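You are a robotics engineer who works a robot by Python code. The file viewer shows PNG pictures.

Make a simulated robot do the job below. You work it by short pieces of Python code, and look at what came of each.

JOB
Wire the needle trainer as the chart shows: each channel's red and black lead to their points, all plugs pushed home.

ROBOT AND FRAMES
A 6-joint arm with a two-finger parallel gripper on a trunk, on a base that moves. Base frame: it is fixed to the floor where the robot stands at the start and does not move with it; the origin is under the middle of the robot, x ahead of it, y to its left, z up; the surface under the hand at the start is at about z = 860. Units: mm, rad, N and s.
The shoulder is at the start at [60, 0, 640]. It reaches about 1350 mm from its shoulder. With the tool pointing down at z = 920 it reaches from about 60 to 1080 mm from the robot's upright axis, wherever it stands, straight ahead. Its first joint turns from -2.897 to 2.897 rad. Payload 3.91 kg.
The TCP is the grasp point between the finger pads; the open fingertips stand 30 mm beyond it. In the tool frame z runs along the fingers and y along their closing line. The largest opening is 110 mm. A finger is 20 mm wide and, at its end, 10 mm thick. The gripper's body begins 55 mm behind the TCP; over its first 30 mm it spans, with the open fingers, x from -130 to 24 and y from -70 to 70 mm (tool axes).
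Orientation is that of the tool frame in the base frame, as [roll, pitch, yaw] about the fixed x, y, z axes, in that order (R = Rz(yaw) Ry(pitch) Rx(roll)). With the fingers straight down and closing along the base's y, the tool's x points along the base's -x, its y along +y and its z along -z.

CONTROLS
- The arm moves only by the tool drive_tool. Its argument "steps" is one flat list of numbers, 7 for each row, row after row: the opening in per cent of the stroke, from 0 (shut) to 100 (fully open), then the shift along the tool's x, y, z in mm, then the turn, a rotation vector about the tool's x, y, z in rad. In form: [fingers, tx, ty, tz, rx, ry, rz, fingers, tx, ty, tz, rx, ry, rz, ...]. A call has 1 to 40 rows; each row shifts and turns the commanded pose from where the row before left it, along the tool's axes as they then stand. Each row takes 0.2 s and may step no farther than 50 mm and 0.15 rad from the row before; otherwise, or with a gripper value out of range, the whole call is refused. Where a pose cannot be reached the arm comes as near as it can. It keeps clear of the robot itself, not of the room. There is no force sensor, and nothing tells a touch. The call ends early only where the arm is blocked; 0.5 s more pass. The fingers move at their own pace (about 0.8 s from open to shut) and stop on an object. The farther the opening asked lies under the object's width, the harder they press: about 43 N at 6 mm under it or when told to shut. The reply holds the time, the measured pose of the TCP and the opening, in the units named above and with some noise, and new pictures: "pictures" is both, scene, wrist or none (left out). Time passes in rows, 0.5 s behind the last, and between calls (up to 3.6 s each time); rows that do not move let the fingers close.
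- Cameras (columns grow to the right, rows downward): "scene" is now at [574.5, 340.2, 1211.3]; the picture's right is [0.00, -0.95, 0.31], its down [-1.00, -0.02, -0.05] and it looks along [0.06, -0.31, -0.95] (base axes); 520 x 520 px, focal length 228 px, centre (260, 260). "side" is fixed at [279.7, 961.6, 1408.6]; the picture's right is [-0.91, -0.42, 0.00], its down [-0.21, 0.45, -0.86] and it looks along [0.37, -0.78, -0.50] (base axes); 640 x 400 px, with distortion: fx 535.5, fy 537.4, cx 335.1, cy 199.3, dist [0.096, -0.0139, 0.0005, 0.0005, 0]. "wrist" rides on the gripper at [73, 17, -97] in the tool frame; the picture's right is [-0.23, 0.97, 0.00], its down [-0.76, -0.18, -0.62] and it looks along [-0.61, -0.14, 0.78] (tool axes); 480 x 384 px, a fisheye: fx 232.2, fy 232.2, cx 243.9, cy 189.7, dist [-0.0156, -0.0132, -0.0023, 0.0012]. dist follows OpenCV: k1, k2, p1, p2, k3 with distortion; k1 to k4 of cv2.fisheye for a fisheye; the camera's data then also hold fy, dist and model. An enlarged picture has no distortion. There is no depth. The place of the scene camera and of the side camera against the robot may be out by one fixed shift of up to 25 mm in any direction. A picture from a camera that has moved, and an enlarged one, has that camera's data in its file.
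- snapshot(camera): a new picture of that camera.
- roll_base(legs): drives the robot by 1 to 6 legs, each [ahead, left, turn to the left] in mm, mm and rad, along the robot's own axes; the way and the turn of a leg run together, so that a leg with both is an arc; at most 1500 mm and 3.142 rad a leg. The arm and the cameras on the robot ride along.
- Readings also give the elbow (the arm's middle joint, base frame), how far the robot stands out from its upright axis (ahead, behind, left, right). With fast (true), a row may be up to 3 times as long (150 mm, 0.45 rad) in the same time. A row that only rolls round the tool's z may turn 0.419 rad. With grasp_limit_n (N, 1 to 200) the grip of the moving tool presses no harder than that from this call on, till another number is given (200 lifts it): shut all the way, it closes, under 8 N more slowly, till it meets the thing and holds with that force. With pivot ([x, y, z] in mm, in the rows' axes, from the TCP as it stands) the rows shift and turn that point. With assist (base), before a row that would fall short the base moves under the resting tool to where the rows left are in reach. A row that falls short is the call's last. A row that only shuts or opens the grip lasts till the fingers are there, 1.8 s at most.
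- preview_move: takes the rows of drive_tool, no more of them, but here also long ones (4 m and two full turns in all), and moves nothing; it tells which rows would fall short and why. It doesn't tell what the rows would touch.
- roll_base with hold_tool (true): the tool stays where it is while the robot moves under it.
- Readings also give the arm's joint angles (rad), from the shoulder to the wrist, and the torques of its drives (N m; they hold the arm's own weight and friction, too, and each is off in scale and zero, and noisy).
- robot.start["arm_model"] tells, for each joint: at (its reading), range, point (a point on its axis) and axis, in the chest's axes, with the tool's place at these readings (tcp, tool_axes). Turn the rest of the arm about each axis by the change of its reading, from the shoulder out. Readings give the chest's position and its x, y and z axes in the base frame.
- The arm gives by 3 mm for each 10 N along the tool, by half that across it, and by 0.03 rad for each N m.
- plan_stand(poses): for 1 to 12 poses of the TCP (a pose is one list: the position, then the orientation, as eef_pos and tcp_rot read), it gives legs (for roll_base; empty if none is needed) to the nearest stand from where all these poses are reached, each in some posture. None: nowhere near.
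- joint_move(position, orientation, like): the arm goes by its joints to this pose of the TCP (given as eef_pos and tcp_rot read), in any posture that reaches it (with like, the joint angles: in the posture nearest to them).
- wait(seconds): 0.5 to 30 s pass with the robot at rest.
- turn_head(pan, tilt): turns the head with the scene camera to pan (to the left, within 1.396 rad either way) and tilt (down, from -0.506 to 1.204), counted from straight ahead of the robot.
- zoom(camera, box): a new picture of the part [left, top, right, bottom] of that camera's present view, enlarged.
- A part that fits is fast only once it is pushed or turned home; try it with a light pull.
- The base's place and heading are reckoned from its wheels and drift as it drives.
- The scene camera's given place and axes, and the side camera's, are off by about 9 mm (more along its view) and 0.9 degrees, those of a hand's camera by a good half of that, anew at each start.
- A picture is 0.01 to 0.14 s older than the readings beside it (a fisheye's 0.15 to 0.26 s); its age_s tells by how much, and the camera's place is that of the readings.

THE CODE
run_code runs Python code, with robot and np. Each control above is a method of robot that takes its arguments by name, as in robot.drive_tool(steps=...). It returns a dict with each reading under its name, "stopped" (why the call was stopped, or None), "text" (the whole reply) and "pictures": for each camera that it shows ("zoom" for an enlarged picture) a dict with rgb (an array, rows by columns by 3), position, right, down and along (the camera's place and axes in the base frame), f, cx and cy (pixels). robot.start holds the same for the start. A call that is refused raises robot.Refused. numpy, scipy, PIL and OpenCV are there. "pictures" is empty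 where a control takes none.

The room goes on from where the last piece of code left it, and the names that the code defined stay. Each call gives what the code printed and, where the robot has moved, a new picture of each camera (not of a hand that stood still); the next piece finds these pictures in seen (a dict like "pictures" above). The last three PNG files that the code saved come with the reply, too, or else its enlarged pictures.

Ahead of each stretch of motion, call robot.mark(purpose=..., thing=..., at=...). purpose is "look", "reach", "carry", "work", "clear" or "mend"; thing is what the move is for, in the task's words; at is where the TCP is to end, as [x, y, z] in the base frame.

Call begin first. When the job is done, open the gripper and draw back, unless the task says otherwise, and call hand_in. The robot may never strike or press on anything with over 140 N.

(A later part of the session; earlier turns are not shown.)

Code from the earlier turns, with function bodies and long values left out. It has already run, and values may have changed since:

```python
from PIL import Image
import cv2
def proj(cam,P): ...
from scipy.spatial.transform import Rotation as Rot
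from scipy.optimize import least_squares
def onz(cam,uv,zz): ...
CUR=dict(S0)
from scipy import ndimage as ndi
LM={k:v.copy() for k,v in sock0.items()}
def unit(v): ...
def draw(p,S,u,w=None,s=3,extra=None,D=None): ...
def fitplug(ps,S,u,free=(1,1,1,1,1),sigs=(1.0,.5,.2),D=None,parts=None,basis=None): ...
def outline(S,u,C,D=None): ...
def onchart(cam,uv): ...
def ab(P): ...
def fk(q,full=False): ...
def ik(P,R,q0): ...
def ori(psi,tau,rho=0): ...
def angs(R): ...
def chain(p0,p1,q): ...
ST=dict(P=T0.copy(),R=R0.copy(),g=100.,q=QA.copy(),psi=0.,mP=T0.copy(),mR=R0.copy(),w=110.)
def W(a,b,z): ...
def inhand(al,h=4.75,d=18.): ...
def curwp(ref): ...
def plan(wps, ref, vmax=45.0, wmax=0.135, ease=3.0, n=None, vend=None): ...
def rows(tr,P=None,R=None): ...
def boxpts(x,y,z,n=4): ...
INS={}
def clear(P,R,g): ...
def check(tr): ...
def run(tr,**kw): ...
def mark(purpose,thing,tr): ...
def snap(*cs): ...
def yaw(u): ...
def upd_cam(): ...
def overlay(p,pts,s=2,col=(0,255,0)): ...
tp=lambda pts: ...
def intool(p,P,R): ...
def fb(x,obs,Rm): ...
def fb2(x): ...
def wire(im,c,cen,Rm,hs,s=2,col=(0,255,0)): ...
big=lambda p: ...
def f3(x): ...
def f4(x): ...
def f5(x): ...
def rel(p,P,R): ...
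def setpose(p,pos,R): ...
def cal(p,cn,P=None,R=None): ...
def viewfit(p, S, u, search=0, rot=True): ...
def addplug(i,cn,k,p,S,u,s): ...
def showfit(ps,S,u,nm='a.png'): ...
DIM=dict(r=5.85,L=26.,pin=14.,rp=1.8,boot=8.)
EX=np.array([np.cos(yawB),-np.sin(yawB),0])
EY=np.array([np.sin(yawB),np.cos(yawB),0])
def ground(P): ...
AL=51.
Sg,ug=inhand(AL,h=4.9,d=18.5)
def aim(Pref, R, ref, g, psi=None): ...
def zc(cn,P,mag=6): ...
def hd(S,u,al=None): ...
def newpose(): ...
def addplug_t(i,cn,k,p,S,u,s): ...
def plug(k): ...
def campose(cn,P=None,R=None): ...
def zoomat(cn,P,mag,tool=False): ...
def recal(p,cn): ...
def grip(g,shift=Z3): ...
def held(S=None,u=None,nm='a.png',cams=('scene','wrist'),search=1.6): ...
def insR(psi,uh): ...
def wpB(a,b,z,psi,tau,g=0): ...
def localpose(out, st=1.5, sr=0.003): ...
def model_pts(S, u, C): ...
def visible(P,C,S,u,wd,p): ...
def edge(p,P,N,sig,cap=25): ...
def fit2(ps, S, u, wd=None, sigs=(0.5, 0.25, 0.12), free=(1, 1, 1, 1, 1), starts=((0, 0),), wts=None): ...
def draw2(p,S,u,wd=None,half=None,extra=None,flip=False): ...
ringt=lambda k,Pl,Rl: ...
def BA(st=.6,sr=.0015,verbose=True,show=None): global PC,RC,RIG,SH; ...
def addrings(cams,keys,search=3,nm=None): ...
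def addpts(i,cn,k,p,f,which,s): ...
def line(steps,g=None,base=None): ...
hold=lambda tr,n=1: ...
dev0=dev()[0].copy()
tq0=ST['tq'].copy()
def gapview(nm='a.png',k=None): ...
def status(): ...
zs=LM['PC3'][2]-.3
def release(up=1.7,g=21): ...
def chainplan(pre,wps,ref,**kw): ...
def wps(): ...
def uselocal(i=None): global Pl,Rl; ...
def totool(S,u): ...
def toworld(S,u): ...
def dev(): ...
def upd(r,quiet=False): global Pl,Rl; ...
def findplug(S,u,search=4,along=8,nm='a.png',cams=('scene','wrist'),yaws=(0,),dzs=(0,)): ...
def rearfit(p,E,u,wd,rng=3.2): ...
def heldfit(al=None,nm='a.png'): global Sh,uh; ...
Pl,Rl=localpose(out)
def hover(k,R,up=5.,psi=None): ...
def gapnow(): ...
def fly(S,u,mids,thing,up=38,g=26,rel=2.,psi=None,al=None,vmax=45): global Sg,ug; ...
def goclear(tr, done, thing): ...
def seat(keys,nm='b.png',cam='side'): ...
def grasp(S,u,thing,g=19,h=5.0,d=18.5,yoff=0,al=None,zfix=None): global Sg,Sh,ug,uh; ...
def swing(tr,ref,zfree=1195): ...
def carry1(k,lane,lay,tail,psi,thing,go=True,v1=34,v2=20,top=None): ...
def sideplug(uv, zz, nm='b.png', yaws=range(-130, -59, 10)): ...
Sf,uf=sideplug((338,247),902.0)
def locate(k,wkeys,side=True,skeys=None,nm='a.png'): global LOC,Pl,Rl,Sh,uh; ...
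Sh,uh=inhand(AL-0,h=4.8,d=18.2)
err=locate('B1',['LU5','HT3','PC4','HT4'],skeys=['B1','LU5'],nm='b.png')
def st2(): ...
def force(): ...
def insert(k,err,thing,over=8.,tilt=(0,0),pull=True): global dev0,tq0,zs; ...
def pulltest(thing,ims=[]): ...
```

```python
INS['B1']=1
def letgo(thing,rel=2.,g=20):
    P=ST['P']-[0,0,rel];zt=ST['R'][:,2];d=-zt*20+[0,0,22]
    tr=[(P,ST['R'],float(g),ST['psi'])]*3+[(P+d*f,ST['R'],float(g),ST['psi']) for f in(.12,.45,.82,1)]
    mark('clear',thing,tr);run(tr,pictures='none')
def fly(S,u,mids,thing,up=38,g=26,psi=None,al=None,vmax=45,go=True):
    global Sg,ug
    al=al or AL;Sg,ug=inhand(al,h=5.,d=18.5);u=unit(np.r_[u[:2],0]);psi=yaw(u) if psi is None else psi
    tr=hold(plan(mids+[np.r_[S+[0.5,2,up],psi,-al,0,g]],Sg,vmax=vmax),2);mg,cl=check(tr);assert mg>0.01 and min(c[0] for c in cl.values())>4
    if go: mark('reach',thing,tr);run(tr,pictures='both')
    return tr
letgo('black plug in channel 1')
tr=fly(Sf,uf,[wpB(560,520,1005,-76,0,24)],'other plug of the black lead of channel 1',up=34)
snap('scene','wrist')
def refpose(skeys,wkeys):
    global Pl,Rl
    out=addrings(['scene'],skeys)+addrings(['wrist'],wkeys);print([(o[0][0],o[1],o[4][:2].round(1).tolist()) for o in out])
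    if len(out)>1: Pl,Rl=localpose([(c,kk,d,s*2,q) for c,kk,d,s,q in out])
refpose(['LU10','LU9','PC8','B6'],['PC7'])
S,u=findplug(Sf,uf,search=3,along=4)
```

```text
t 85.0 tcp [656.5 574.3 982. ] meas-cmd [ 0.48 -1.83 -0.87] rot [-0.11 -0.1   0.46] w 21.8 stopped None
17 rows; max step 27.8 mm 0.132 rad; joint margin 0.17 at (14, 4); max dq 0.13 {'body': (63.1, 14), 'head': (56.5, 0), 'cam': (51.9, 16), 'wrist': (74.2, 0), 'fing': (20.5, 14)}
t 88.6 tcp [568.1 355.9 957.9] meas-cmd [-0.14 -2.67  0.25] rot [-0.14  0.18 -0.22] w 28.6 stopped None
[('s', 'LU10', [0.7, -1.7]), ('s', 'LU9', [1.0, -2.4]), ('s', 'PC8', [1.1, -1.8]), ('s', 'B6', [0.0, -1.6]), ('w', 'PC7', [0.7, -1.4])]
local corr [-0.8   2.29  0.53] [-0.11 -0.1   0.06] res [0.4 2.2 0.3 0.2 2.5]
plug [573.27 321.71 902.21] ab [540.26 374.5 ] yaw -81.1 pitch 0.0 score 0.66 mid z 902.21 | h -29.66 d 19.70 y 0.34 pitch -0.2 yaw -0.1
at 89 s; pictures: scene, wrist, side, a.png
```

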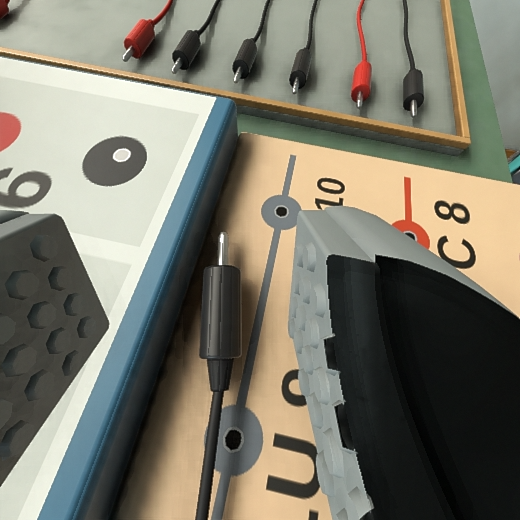

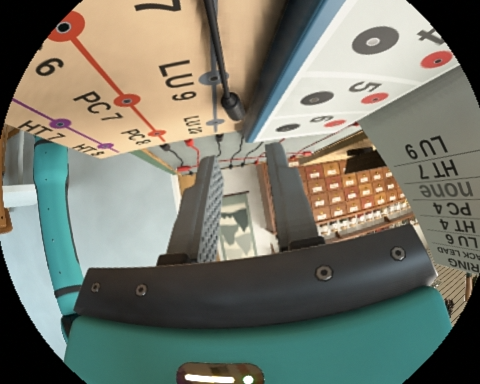

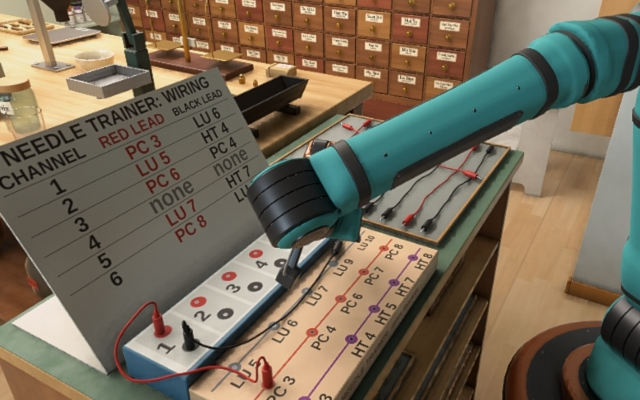

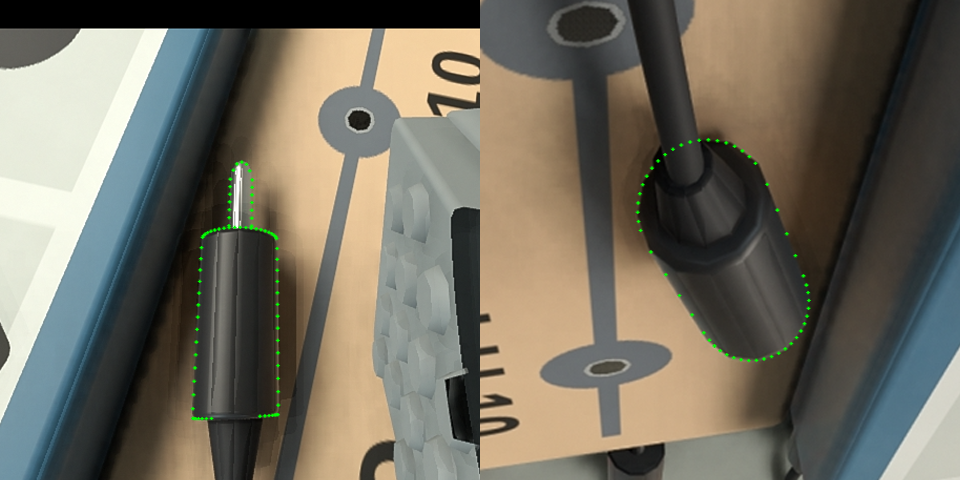

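```python
cs=cal(CUR['scene'],'scene',Pl,Rl)
print([ab(onz(cs,uv,zz)) for uv,zz in[((239,140),896.2),((175,345),896.2),((120,515),896.2),((236,105),908.5),((128,345),908.5),((48,515),908.5)]])
uf=unit(np.r_[u[:2],0]);R=ori(yaw(uf),-AL);Sg,ug=inhand(AL,h=5.,d=18.5);P=S-R@Sg
for g,yo in((15,-.8),):
    w=g*1.1/2;Q=P+R[:,1]*yo+boxpts((-10,10),(w+10,w+10),(0,30),7)@R.T;m=Q[:,2]<911.5;print(g,yo,'finger max a below the unit top',(Q[m]@EX).max())
```

```text
[array([550.88, 311.65, 896.2 ]), array([549.22, 399.32, 896.2 ]), array([548.92, 439.2 , 896.2 ]), array([552.71, 306.96, 908.5 ]), array([557.13, 401.22, 908.5 ]), array([559.39, 434.9 , 908.5 ])]
15 -0.8 finger max a below the unit top 555.1920790072544
at 89 s; pictures: none, as the robot has not moved
```

```python
snap('side')
p=cal(robot.zoom(camera='scene',box=[90,220,260,390])['pictures']['zoom'],'scene',Pl,Rl);p['rgb']=(255*(p['rgb']/255.)**.5).astype(np.uint8)
def lines(p,specs,s=2):
    im=cv2.resize(p['rgb'],None,fx=s,fy=s,interpolation=cv2.INTER_CUBIC)
    for a,zz,col in specs:
        for q in proj(p,[W(a,b,zz) for b in np.arange(310,700,4)])*s:
            if np.abs(q).max()<3000: cv2.circle(im,(int(q[0]),int(q[1])),2,col,-1)
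    return im
sp=[(550,896.2,(0,255,0)),(555,896.2,(255,255,0)),(555,910,(255,0,0))]
Image.fromarray(lines(p,sp)).save('a.png')
p=zc('side',W(553,690,900));p['rgb']=(255*(p['rgb']/255.)**.5).astype(np.uint8);Image.fromarray(lines(p,sp)).save('b.png')
p=cal(zc('wrist',W(553,400,903),4),'wrist',Pl,Rl);p['rgb']=(255*(p['rgb']/255.)**.5).astype(np.uint8);Image.fromarray(lines(p,sp)).save('c.png')
```

```text
at 89 s; pictures: a.png, b.png, c.png
```

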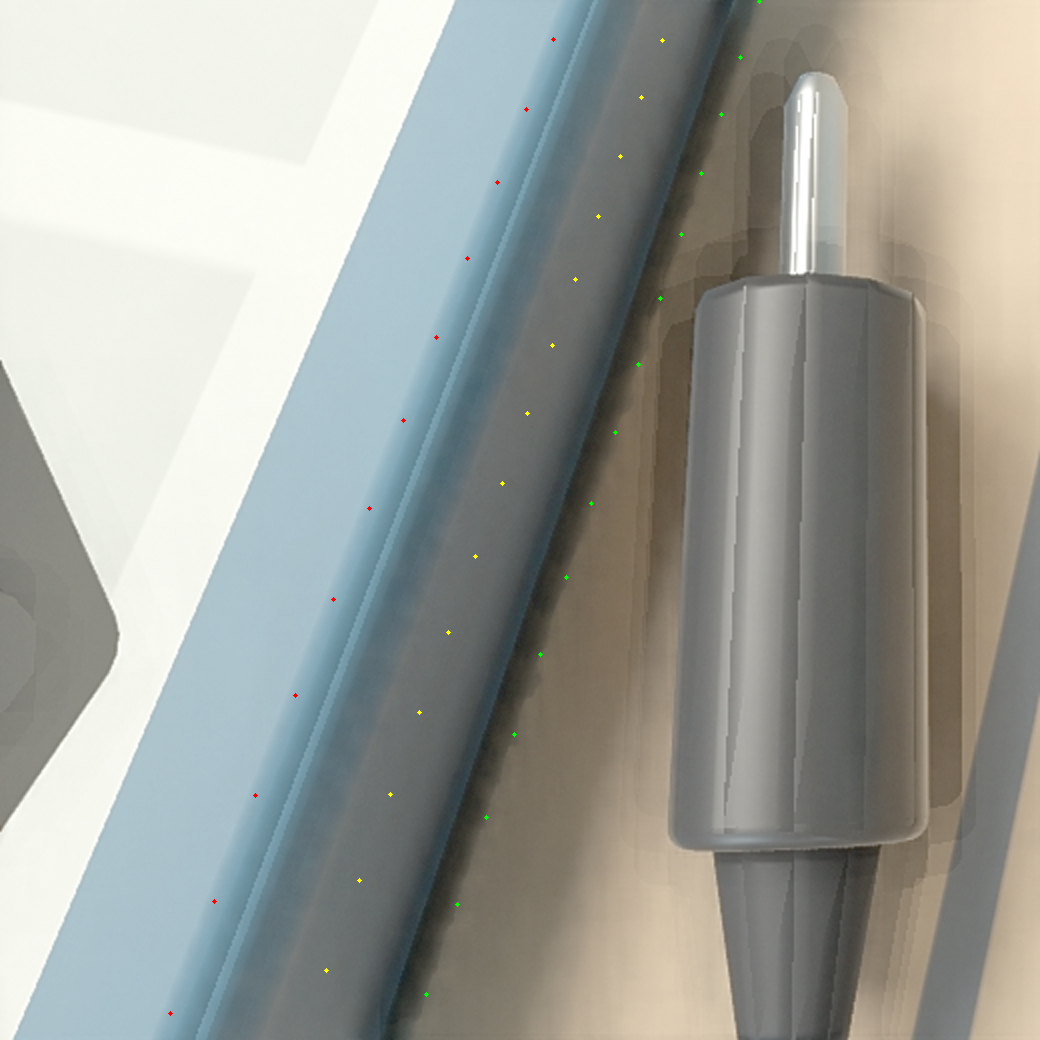

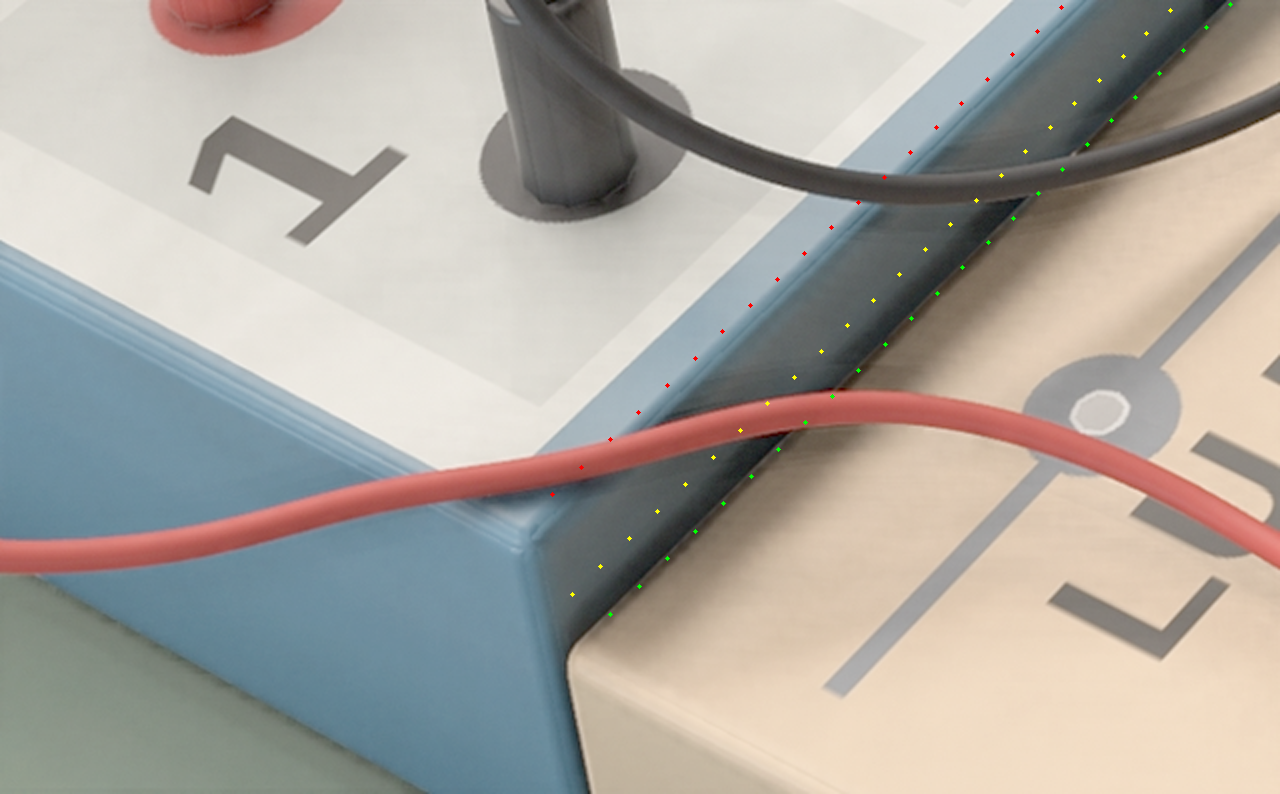

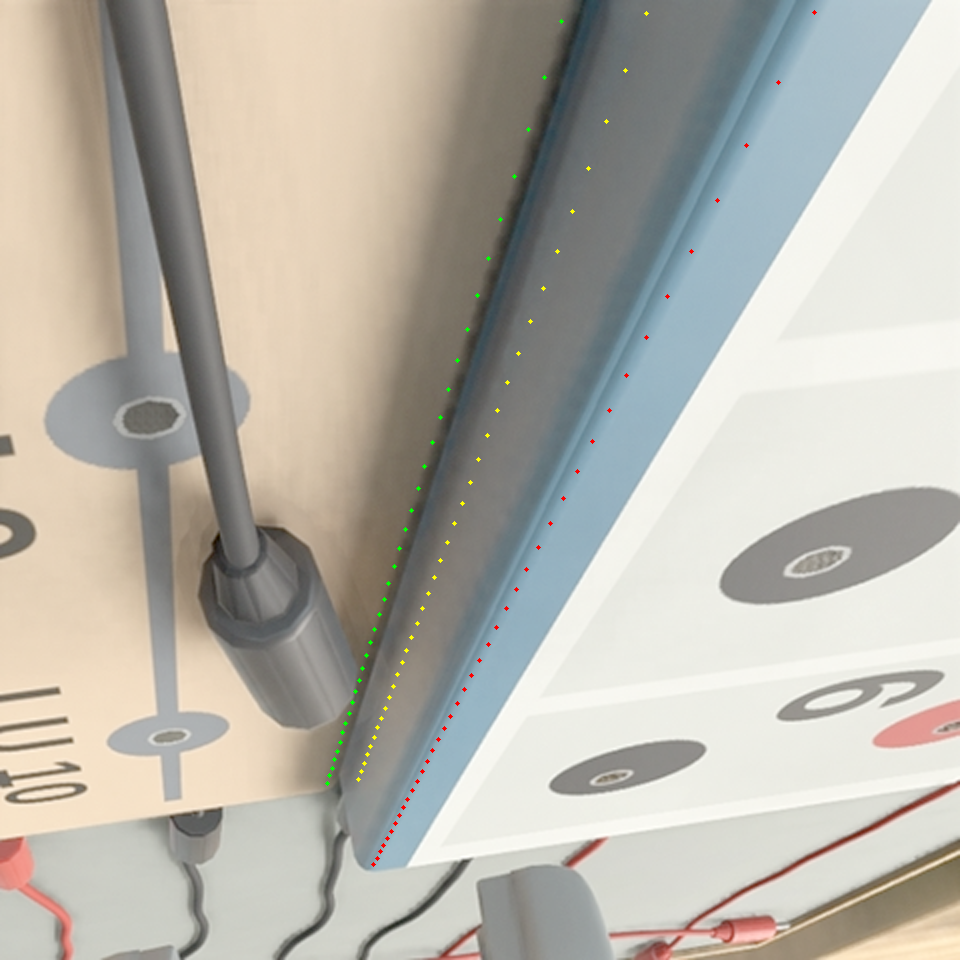

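```python
C=S-uf*17;print(ab(C))
uv_=np.array([np.cos(np.radians(-93)),np.sin(np.radians(-93)),0]);Sv=C-EX*2.0+uv_*17
grasp(Sv,uv_,'other plug of the black lead of channel 1',g=14,h=5.0,d=20.5)
```

```text
[536.06 390.97 902.21]
7 rows; max step 9.7 mm 0.086 rad; joint margin 0.09 at (3, 4); max dq 0.06 {'body': (28.9, 6), 'head': (79.7, 6), 'cam': (8.5, 6), 'wrist': (70.4, 6), 'fing': (-0.2, 6)}
t 91.0 tcp [570.6 357.3 922.5] meas-cmd [-0.07 -2.27 -0.59] rot [-0.24  0.25  0.07] w 10.5 stopped None
rear h 5.25 d 20.50 y 0.06 pitch -0.0 yaw 0.0 0.99 
held h 5.28 d 19.85 y 0.18 pitch -0.2 yaw 0.3 0.75
at 91 s; pictures: scene, wrist, side, a.png
```

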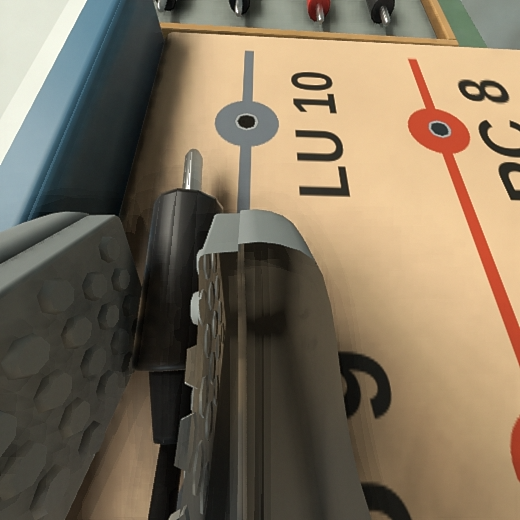

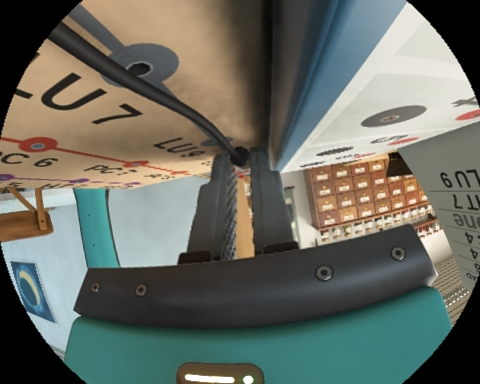

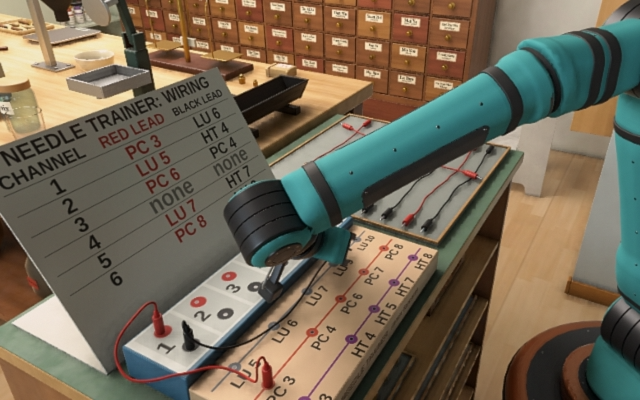

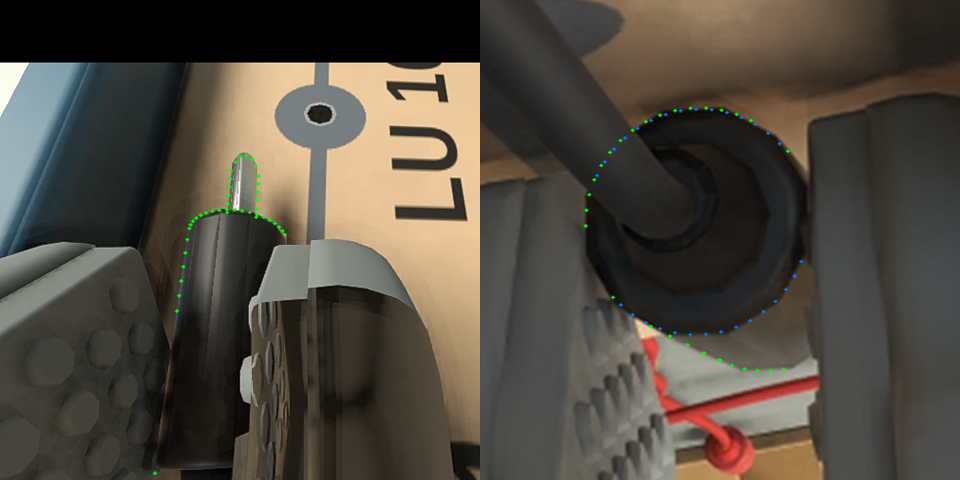

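```python
def carry2(k,mids,psi,thing,go=True,vmax=30,up=7):
    uselocal();cw=curwp(Sh);R=insR(psi,uh);ta=angs(R)[1];wp=hover(k,R,up,psi)
    tr=hold(plan([cw+[0,2,25,0,3,0,0]]+[wpB(a,b,z,ps,ta if t is None else t) for a,b,z,ps,t in mids]+[wp],Sh,vmax=vmax,ease=4),2);mg,cl=check(tr);assert mg>.02
    if go: mark('carry',thing,tr);run(tr,pictures='both')
    return tr
tr=carry2('LU6',[(540,455,1025,-93,-20),(572,625,1135,-97,25),(592,765,1075,-97,None),(585,765,1010,-97,None),(562,680,990,-97,None),(535,600,945,-97,None)],-97,'black lead of channel 1 to LU 6')
snap('scene','wrist','side');err=locate('LU6',['LU5','B2','R2','PC4','HT4','R3'],skeys=['LU6'])
```

```text
34 rows; max step 29.2 mm 0.118 rad; joint margin 0.11 at (2, 4); max dq 0.08 {'body': (32.8, 0), 'head': (36.3, 33), 'cam': (12.8, 0), 'wrist': (74.8, 0), 'fing': (3.4, 0)}
t 97.9 tcp [573.8 501.1 953.4] meas-cmd [-0.88 -1.85 -1.39] rot [-0.3  -0.1   0.21] w 10.5 stopped None
[('s', 'LU6', [-0.3, -1.0]), ('w', 'LU5', [-0.0, -1.0]), ('w', 'B2', [-0.3, -0.7]), ('w', 'R2', [-0.5, -0.6]), ('w', 'PC4', [0.3, -0.4]), ('w', 'HT4', [0.6, -0.4]), ('w', 'R3', [-0.5, -0.2])]
local corr [-0.08  0.29  0.49] [ 0.12 -0.09  0.02] res [1.6 1.1 1.2 0.7 0.7 1.7 1.3]
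side score 0.71
scene 1.05 rear 0.96 joint: h 5.32 d 19.30 y 0.20 pitch -0.1 yaw 0.1 res [0.6 0.6 0.1 1.4 1.1]
tip-socket [-0.66  0.65  7.29] axis deg [ 0.22 -0.09]
at 98 s; pictures: scene, wrist, side, a.png
```

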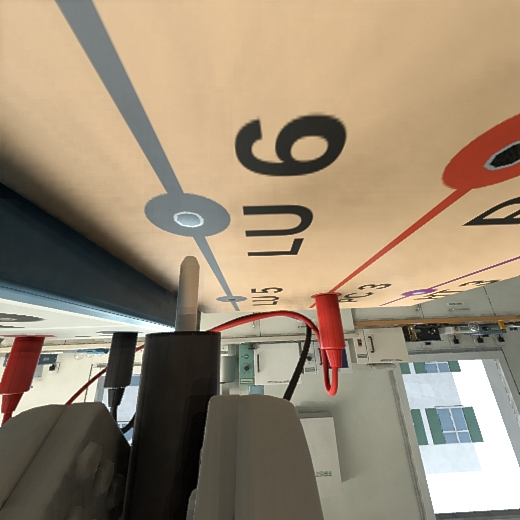

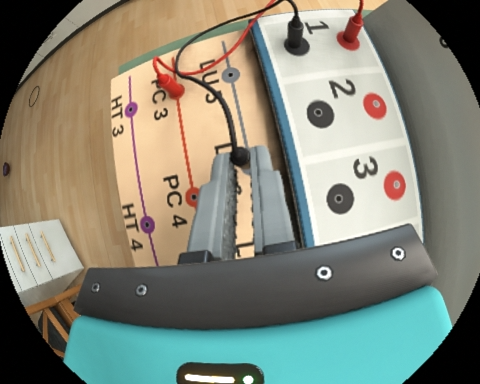

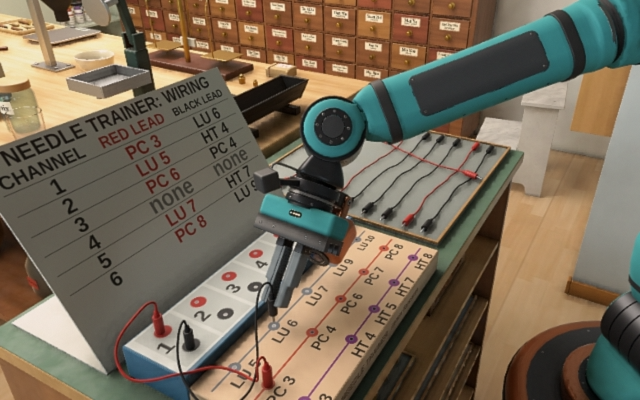

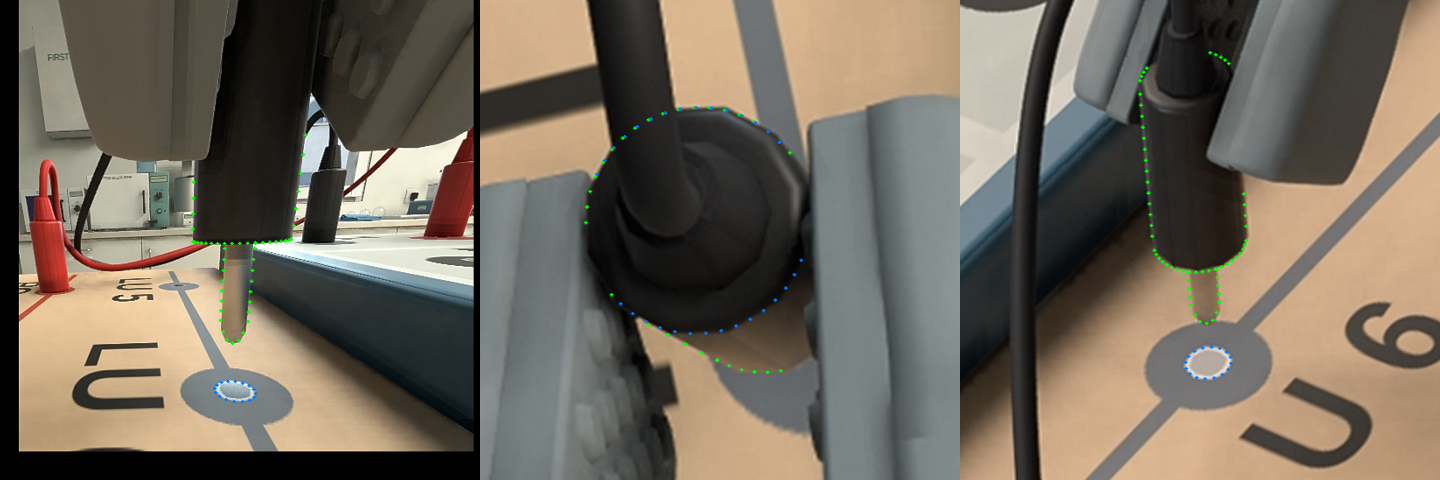

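```python
ok=insert('LU6',err,'black plug in LU 6')
```

```text
t 99.6 tcp [573.5 501.2 941.2] meas-cmd [-1.84 -1.1   0.71] rot [-0.24 -0.11  0.21] w 10.5 stopped None
   gap 9.21 give [-0.96  0.75  2.09] force 1.7 N
t 101.0 tcp [575.2 499.2 932.3] meas-cmd [-0.14 -3.1   6.91] rot [ 0.63 -0.07  0.38] w 10.5 stopped None
   gap 0.63 give [ 0.74 -1.25  8.29] force 15.1 N
NOT HOME?
at 101 s; pictures: scene, wrist, side, a.png
```

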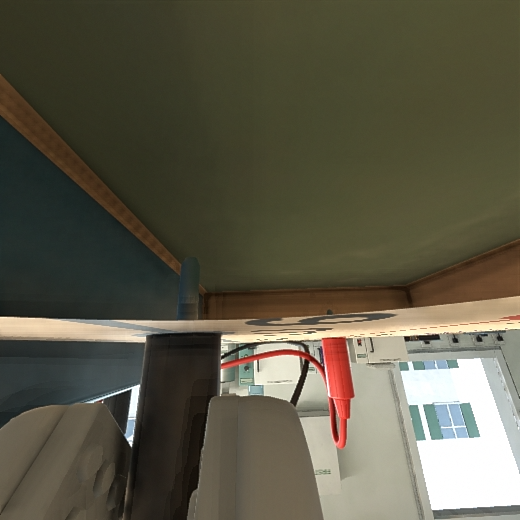

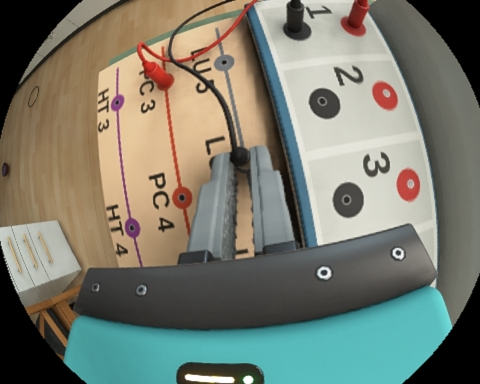

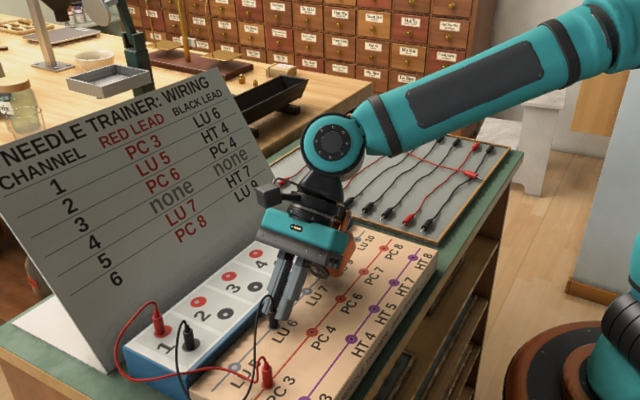

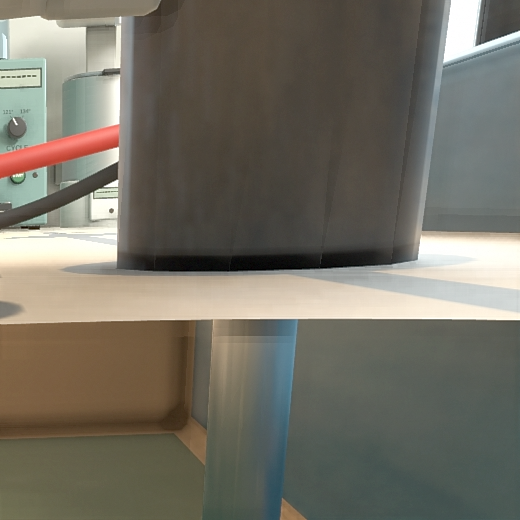

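```python
ok=pulltest('black plug in LU 6')
Image.open('a.png').save('c.png')
if ok:
    INS['LU6']=1;letgo('black plug in LU 6')
    S,u=plug('xa')
    tr=fly(S,u,[wpB(560,420,1020,-88,20,24),wpB(690,90,1000,-52,-25,26)],'plug of the crosswise red lead')
    snap('scene','wrist','side');seat(['B1','LU6'])
    S,u=findplug(S,u,search=4,along=5,dzs=(-1,1))
```

```text
t 102.1 tcp [575.2 500.7 933.2] meas-cmd [-0.14 -1.6  -2.29] rot [-0.39  0.09  0.36] w 10.5 stopped None
   gap 1.15 give [ 0.74  0.25 -0.9 ] force -2.8 N
HOLDS
t 104.0 tcp [573.3 487.1 970. ] meas-cmd [-0.51 -2.7  -1.02] rot [0.   0.   0.21] w 22.4 stopped None
23 rows; max step 44.2 mm 0.128 rad; joint margin 0.47 at (8, 4); max dq 0.17 {'body': (81.3, 22), 'head': (58.7, 0), 'cam': (56.0, 20), 'wrist': (122.4, 20), 'fing': (25.4, 0)}
t 109.4 tcp [ 766.6 -183.7  931.1] meas-cmd [ 1.27 -1.44 -0.34] rot [ 0.01  0.07 -0.04] w 27.6 stopped None
B1 shoulder above ring -0.7 (side 0.2, score 0.67)
LU6 shoulder above ring -0.3 (side 0.2, score 0.84)
plug [ 797.82 -197.92  870.79] ab [ 812.97 -121.56] yaw -24.1 pitch 0.2 score 0.58 mid z 870.73 | h -33.70 d 17.35 y 0.08 pitch 0.3 yaw 0.8
at 109 s; pictures: scene, wrist, side, c.png, b.png, a.png
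```

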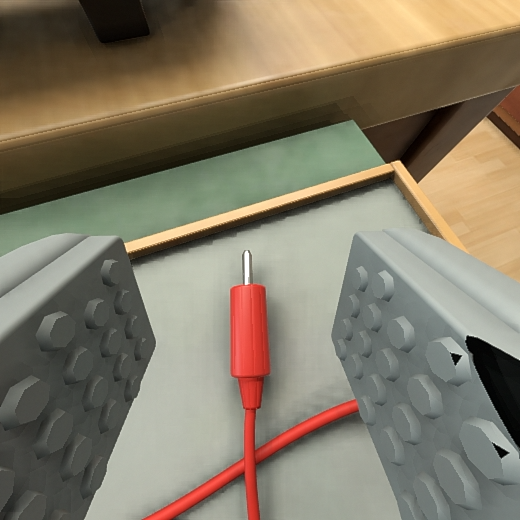

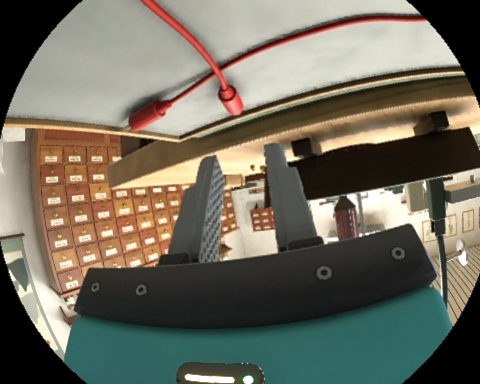

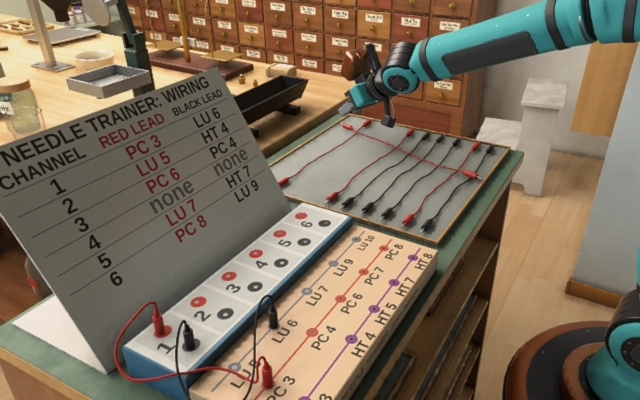

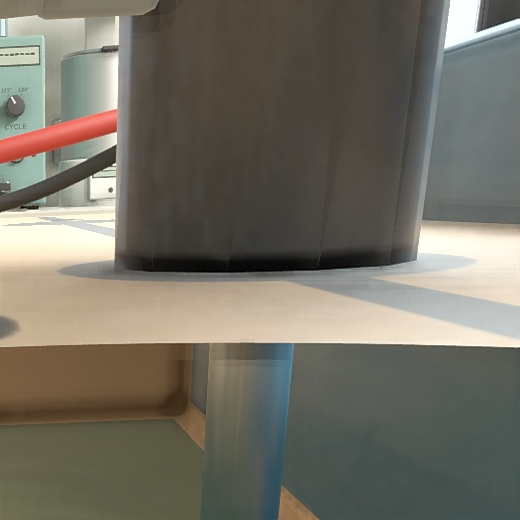

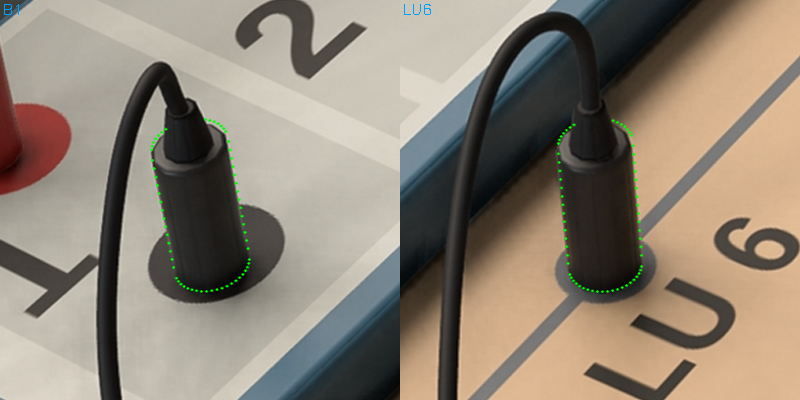

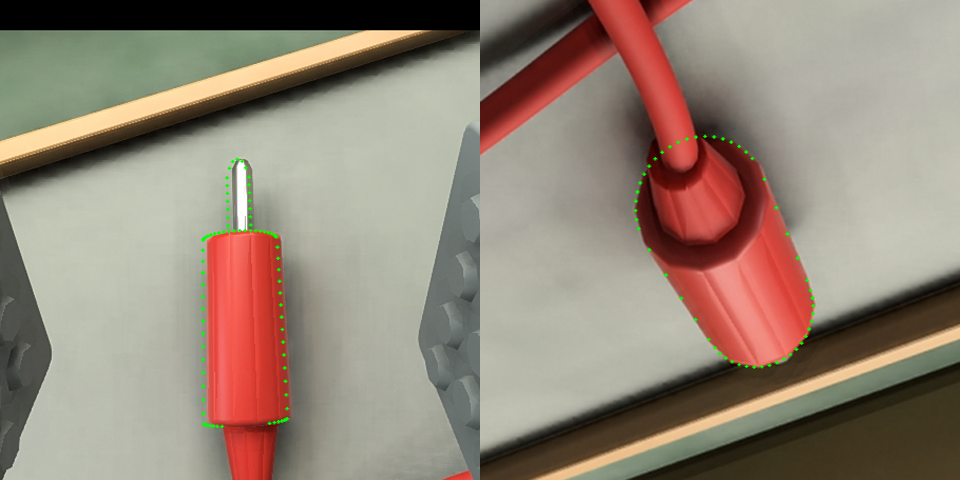

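```python
grasp(S,u,'plug of the red lead for channel 2',g=18)
assert 9.8<ST['w']<11.6
def lift(top,lay,thing,psi=-96,v1=34,go=True,zt=1250):
    uselocal();cw=curwp(Sh);ta=angs(insR(psi,uh))[1]
    tr=plan([cw+[0,0,28,0,0,0,0]]+[wpB(a,b,z,ps,ta if t is None else t) for a,b,z,ps,t in top]+[wpB(lay[0],lay[1],zt,psi,ta)],Sh,vmax=v1,ease=6);mg,cl=check(tr);assert mg>.02
    if go: mark('carry',thing,tr);run(tr,pictures='both')
    return tr
tr=lift([(740,-98,1005,-35,-33),(625,-60,1128,-60,2),(510,-10,1200,-85,30),(480,130,1250,-96,None)],(478,335),'red lead for channel 2')
```

```text
6 rows; max step 10.8 mm 0.006 rad; joint margin 0.55 at (5, 2); max dq 0.04 {'body': (42.5, 5), 'head': (93.6, 5), 'cam': (17.2, 5), 'wrist': (83.5, 5), 'fing': (-0.0, 5)}
t 112.0 tcp [ 764.4 -183.4  893.2] meas-cmd [ 0.27 -1.44  0.48] rot [-0.14 -0.11  0.09] w 10.3 stopped None
rear h 4.87 d 18.50 y 0.36 pitch -0.0 yaw 0.0 0.86 
held h 4.95 d 18.97 y 0.01 pitch 0.1 yaw -1.7 0.80
32 rows; max step 33.8 mm 0.134 rad; joint margin -0.01 at (17, 4); max dq 0.18 {'body': (45.3, 0), 'head': (96.4, 0), 'cam': (20.0, 0), 'wrist': (86.3, 0), 'fing': (2.8, 0)}
Traceback (most recent call last):
  File "code73", line 9, in <module>
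    tr=lift([(740,-98,1005,-35,-33),(625,-60,1128,-60,2),(510,-10,1200,-85,30),(480,130,1250,-96,None)],(478,335),'red lead for channel 2')
  File "code73", line 6, in lift
    tr=plan([cw+[0,0,28,0,0,0,0]]+[wpB(a,b,z,ps,ta if t is None else t) for a,b,z,ps,t in top]+[wpB(lay[0],lay[1],zt,psi,ta)],Sh,vmax=v1,ease=6);mg,cl=check(tr);assert mg>.02
                                                                                                                                                                        ^^^^^^
AssertionError
at 112 s; pictures: scene, wrist, side, a.png
```

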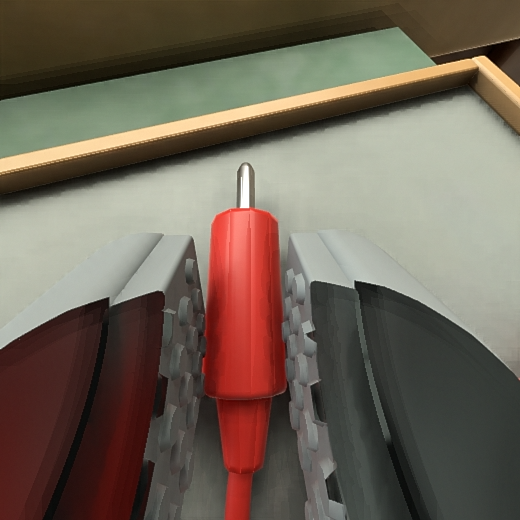

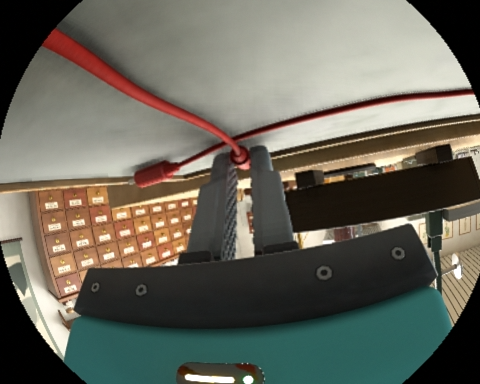

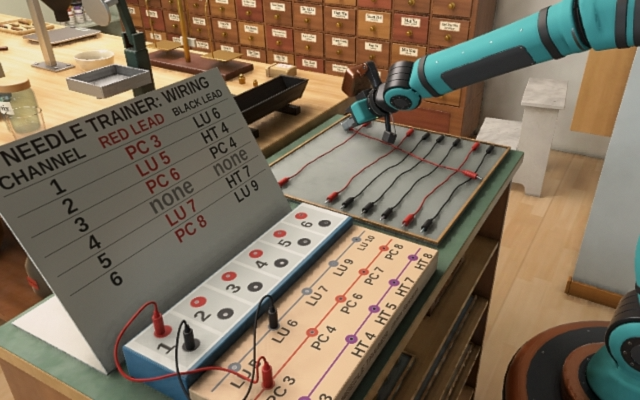

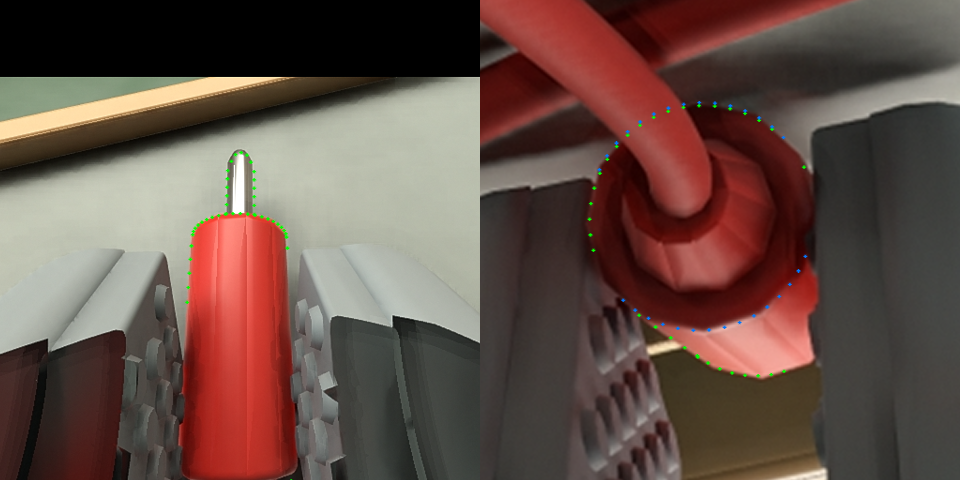

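```python
def square():
    global Sh,uh
    c=Sh-uh*19;c[1]=.15;uh=unit([uh[0],0,uh[2]]);Sh=c+uh*19
square()
tr=lift([(740,-98,1005,-45,-38),(625,-60,1128,-78,-12),(515,-5,1200,-100,14),(485,130,1250,-100,35)],(478,335),'red lead for channel 2')
```

```text
32 rows; max step 32.9 mm 0.131 rad; joint margin 0.11 at (19, 4); max dq 0.17 {'body': (45.2, 0), 'head': (96.4, 0), 'cam': (19.9, 0), 'wrist': (86.3, 0), 'fing': (2.7, 0)}
t 118.8 tcp [ 505.9  264.5 1284.8] meas-cmd [ 0.78 -2.17 -1.15] rot [-0.09  0.22  0.05] w 10.3 stopped None
at 119 s; pictures: scene, wrist, side
```

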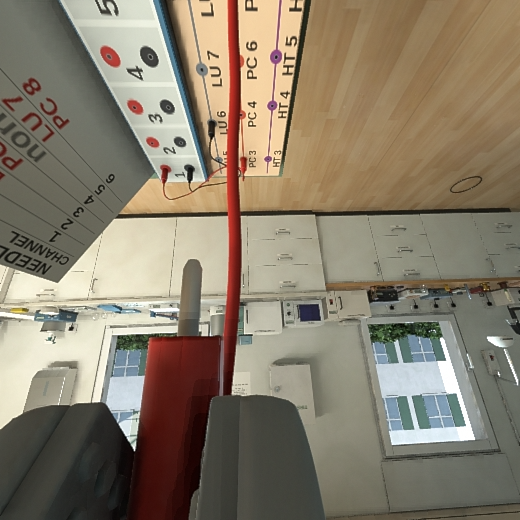

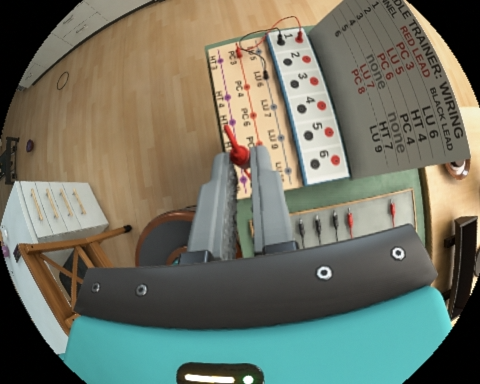

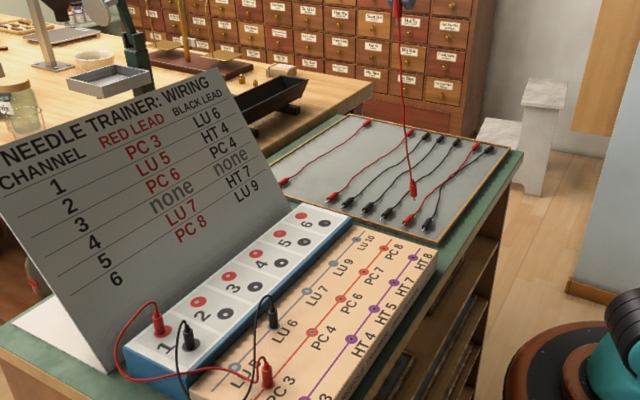

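```python
snap('side','wrist')
def hanging(nm='a.png'):
    Hh=ST['mP']+ST['mR']@Sh;G=Hh+[8,15,-290];p=zc('side',G,4);ps=zc('wrist',G,4)
    im=overlay(p,np.array([Hh+EX*a+EY*20+[0,0,-317] for a in(-20,0,20)]),s=1);iw=overlay(ps,np.array([Hh+EX*a+EY*20+[0,0,-290] for a in(-20,0,20)]),s=1)
    Image.fromarray(np.hstack([im,iw[40:437]])).save(nm);print('hand',ab(Hh));return p,ps
hanging();
```

```text
hand [ 478.83  332.85 1248.81]
at 122 s; pictures: a.png
```

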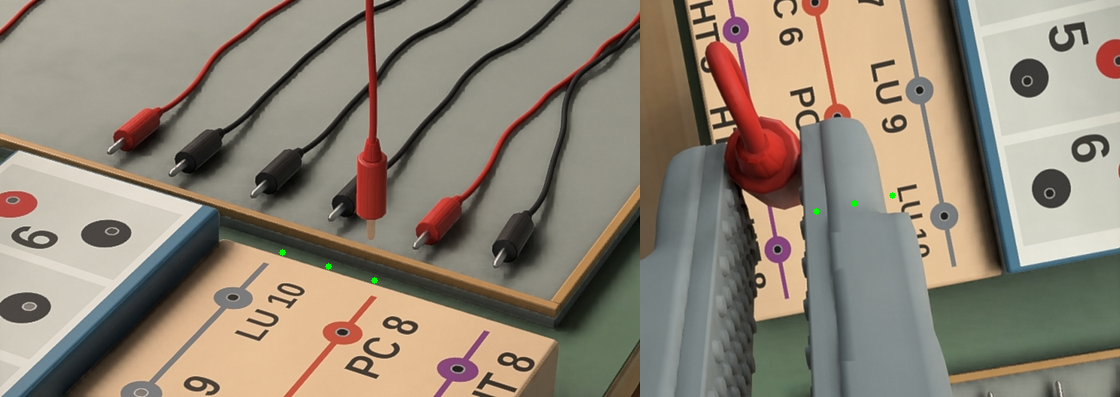

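```python
def lay(k,mids,psi,thing,go=True,vmax=19,up=7):
    uselocal();R=insR(psi,uh);ta=angs(R)[1];wp=hover(k,R,up,psi)
    tr=hold(plan([wpB(a,b,z,ps,ta) for a,b,z,ps in mids]+[wp],Sh,vmax=vmax,ease=4),2);mg,cl=check(tr);assert mg>.02
    if go: mark('carry',thing,tr);run(tr,pictures='both')
    return tr
tr=lay('R2',[(486,352,1212,-96),(480,398,1160,-95),(484,445,1108,-93),(562,522,1010,-90),(615,578,958,-88)],-88,'red lead to the red socket of channel 2')
snap('scene','wrist','side');err=locate('R2',['B2','B3','R3','PC4','LU5'],skeys=['R2','B2'])
```

```text
31 rows; max step 18.6 mm 0.010 rad; joint margin 0.44 at (0, 4); max dq 0.03 {'body': (41.9, 28), 'head': (36.2, 30), 'cam': (113.6, 30), 'wrist': (61.0, 30), 'fing': (28.2, 28)}
t 128.9 tcp [687.7 516.1 967.5] meas-cmd [ 0.62 -1.9  -0.86] rot [-0.32  0.18 -0.19] w 10.3 stopped None
[('s', 'R2', [1.5, 1.9]), ('s', 'B2', [-1.0, 2.2]), ('w', 'B2', [0.3, -1.1]), ('w', 'B3', [-3.4, -1.3]), ('w', 'R3', [0.8, -1.8]), ('w', 'PC4', [-0.7, -1.4]), ('w', 'LU5', [-0.1, -0.6])]
local corr [-0.88  0.81 -1.71] [ 0.3  -0.01 -0.  ] res [ 0.6  6.9  1.1 20.9  1.8  0.8  0.8]
side score 0.74
scene 1.00 rear 0.78 joint: h 5.00 d 18.71 y 0.09 pitch 1.0 yaw -0.6 res [1.6 0.3 0.7 1.1 2. ]
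tip-socket [-1.26  0.67  5.88] axis deg [-0.54 -0.77]
at 129 s; pictures: scene, wrist, side, a.png
```

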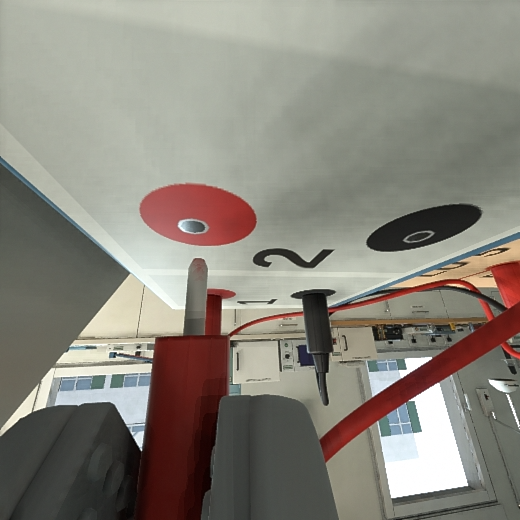

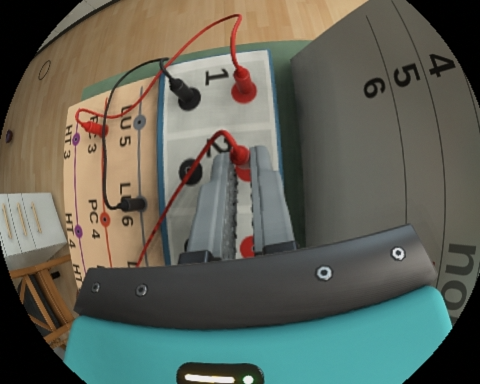

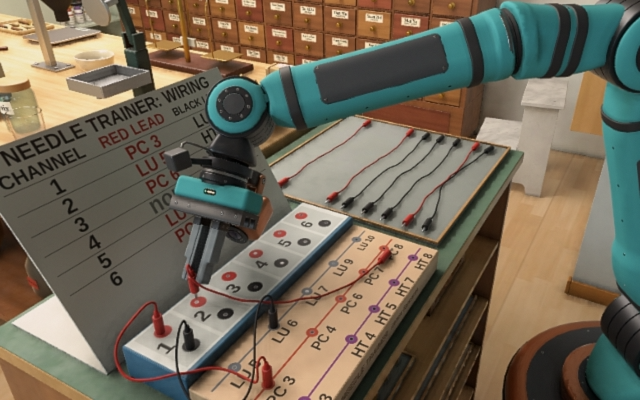

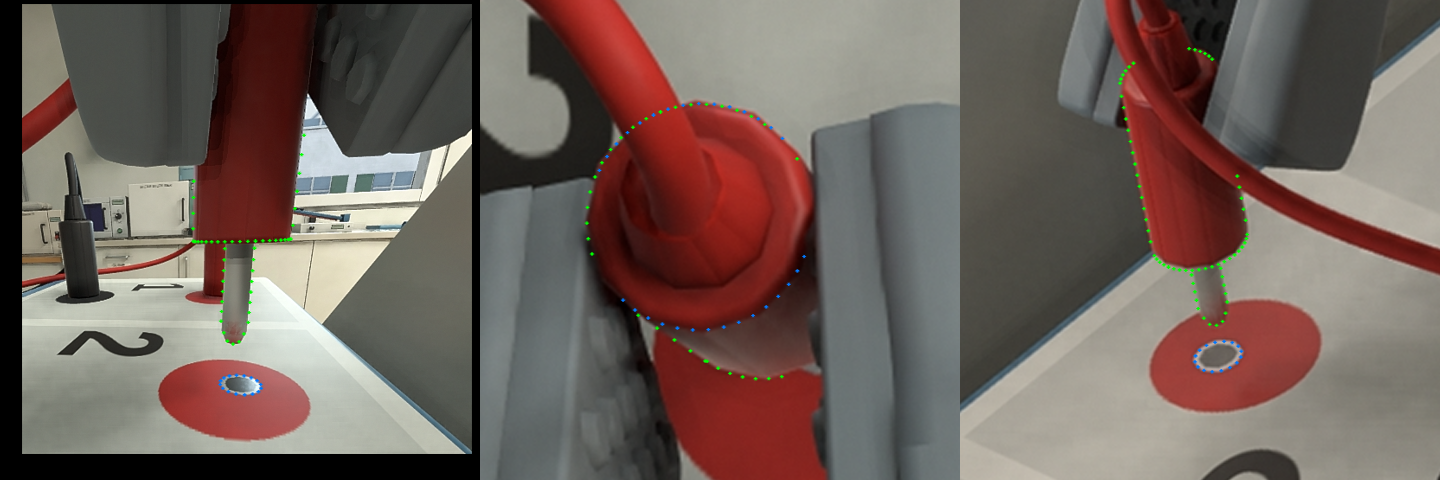

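```python
def insert(k,err,thing,over=8.,tilt=(0,0),pull=True):
    global dev0,tq0,zs
    dev0=(ST['mP']-ST['P']).copy();tq0=ST['tq'].copy();zs=(ST['mP']+ST['mR']@Sh)[2]-err[2]-DIM['pin']
    tipt=Sh+uh*DIM['pin'];T=ST['P']+ST['R']@tipt;R=Rot.from_rotvec(np.radians([-tilt[1],tilt[0],0])).as_matrix()@ST['R']
    at=lambda z,f=1.:(T+[-err[0]*f,-err[1]*f,-z]-R@tipt,R,0.,ST['psi'])
    e=err[2];zz=[max(0,(e-2.5)*.5),max(0,e-2),e-.5,e+1.5,e+4,e+7]
    tr=[at(zz[0],.9)]+[at(z) for z in zz[1:]];mark('work',thing,[at(e+14)]);run(tr,pictures='none');st2()
    if gapnow()>12.3 or force()>6.5: print('NOT ENTERED');return False
    tr=[at(e+z) for z in(10,12.5,14.5,14.1+over*.45,14.1+over*.8,14.1+over)];run(hold(tr),pictures='none');st2();ims=[gapview('c.png')]
    if gapnow()>1.3 or force()<6: print('NOT HOME?');return False
    if pull: return pulltest(thing,ims)
def pulltest(thing,ims=[]):
    g1=gapnow();d1=(ST['mP']-ST['P']-dev0)[2];up=d1+2.2
    tr=hold(line([(0,0,up*f) for f in(.35,.7,.9,1)]));mark('work','light pull on the '+thing,tr);run(tr,pictures='none');st2()
    Image.fromarray(np.hstack(ims+[gapview('c.png')])).save('c.png');ok=gapnow()-g1<1.4;print('HOLDS' if ok else 'CAME UP');return ok
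ok=insert('R2',err,'red plug in channel 2')
snap('side');Sf,uf=sideplug((383,257),902.0,yaws=range(-140,-69,10))
```

```text
t 130.6 tcp [688.8 515.9 955.4] meas-cmd [ 0.46 -1.43 -0.08] rot [-0.09  0.24  0.03] w 10.2 stopped None
   gap 7.96 give [-0.16  0.47  0.78] force 2.1 N
t 132.0 tcp [688.2 514.4 946.9] meas-cmd [-0.14 -2.93  6.52] rot [ 0.5  -0.19  0.  ] w 10.2 stopped None
   gap -0.32 give [-0.76 -1.03  7.38] force 9.8 N
t 133.1 tcp [687.9 515.5 945.8] meas-cmd [-0.44 -1.83 -4.16] rot [-0.48  0.04 -0.01] w 10.2 stopped None
   gap -1.78 give [-1.06  0.07 -3.3 ] force -4.7 N
HOLDS
free plug [492.31 313.17 902.  ] ab [460.47 358.34] yaw -97.5 score 0.59
at 133 s; pictures: scene, wrist, side, c.png, b.png
```

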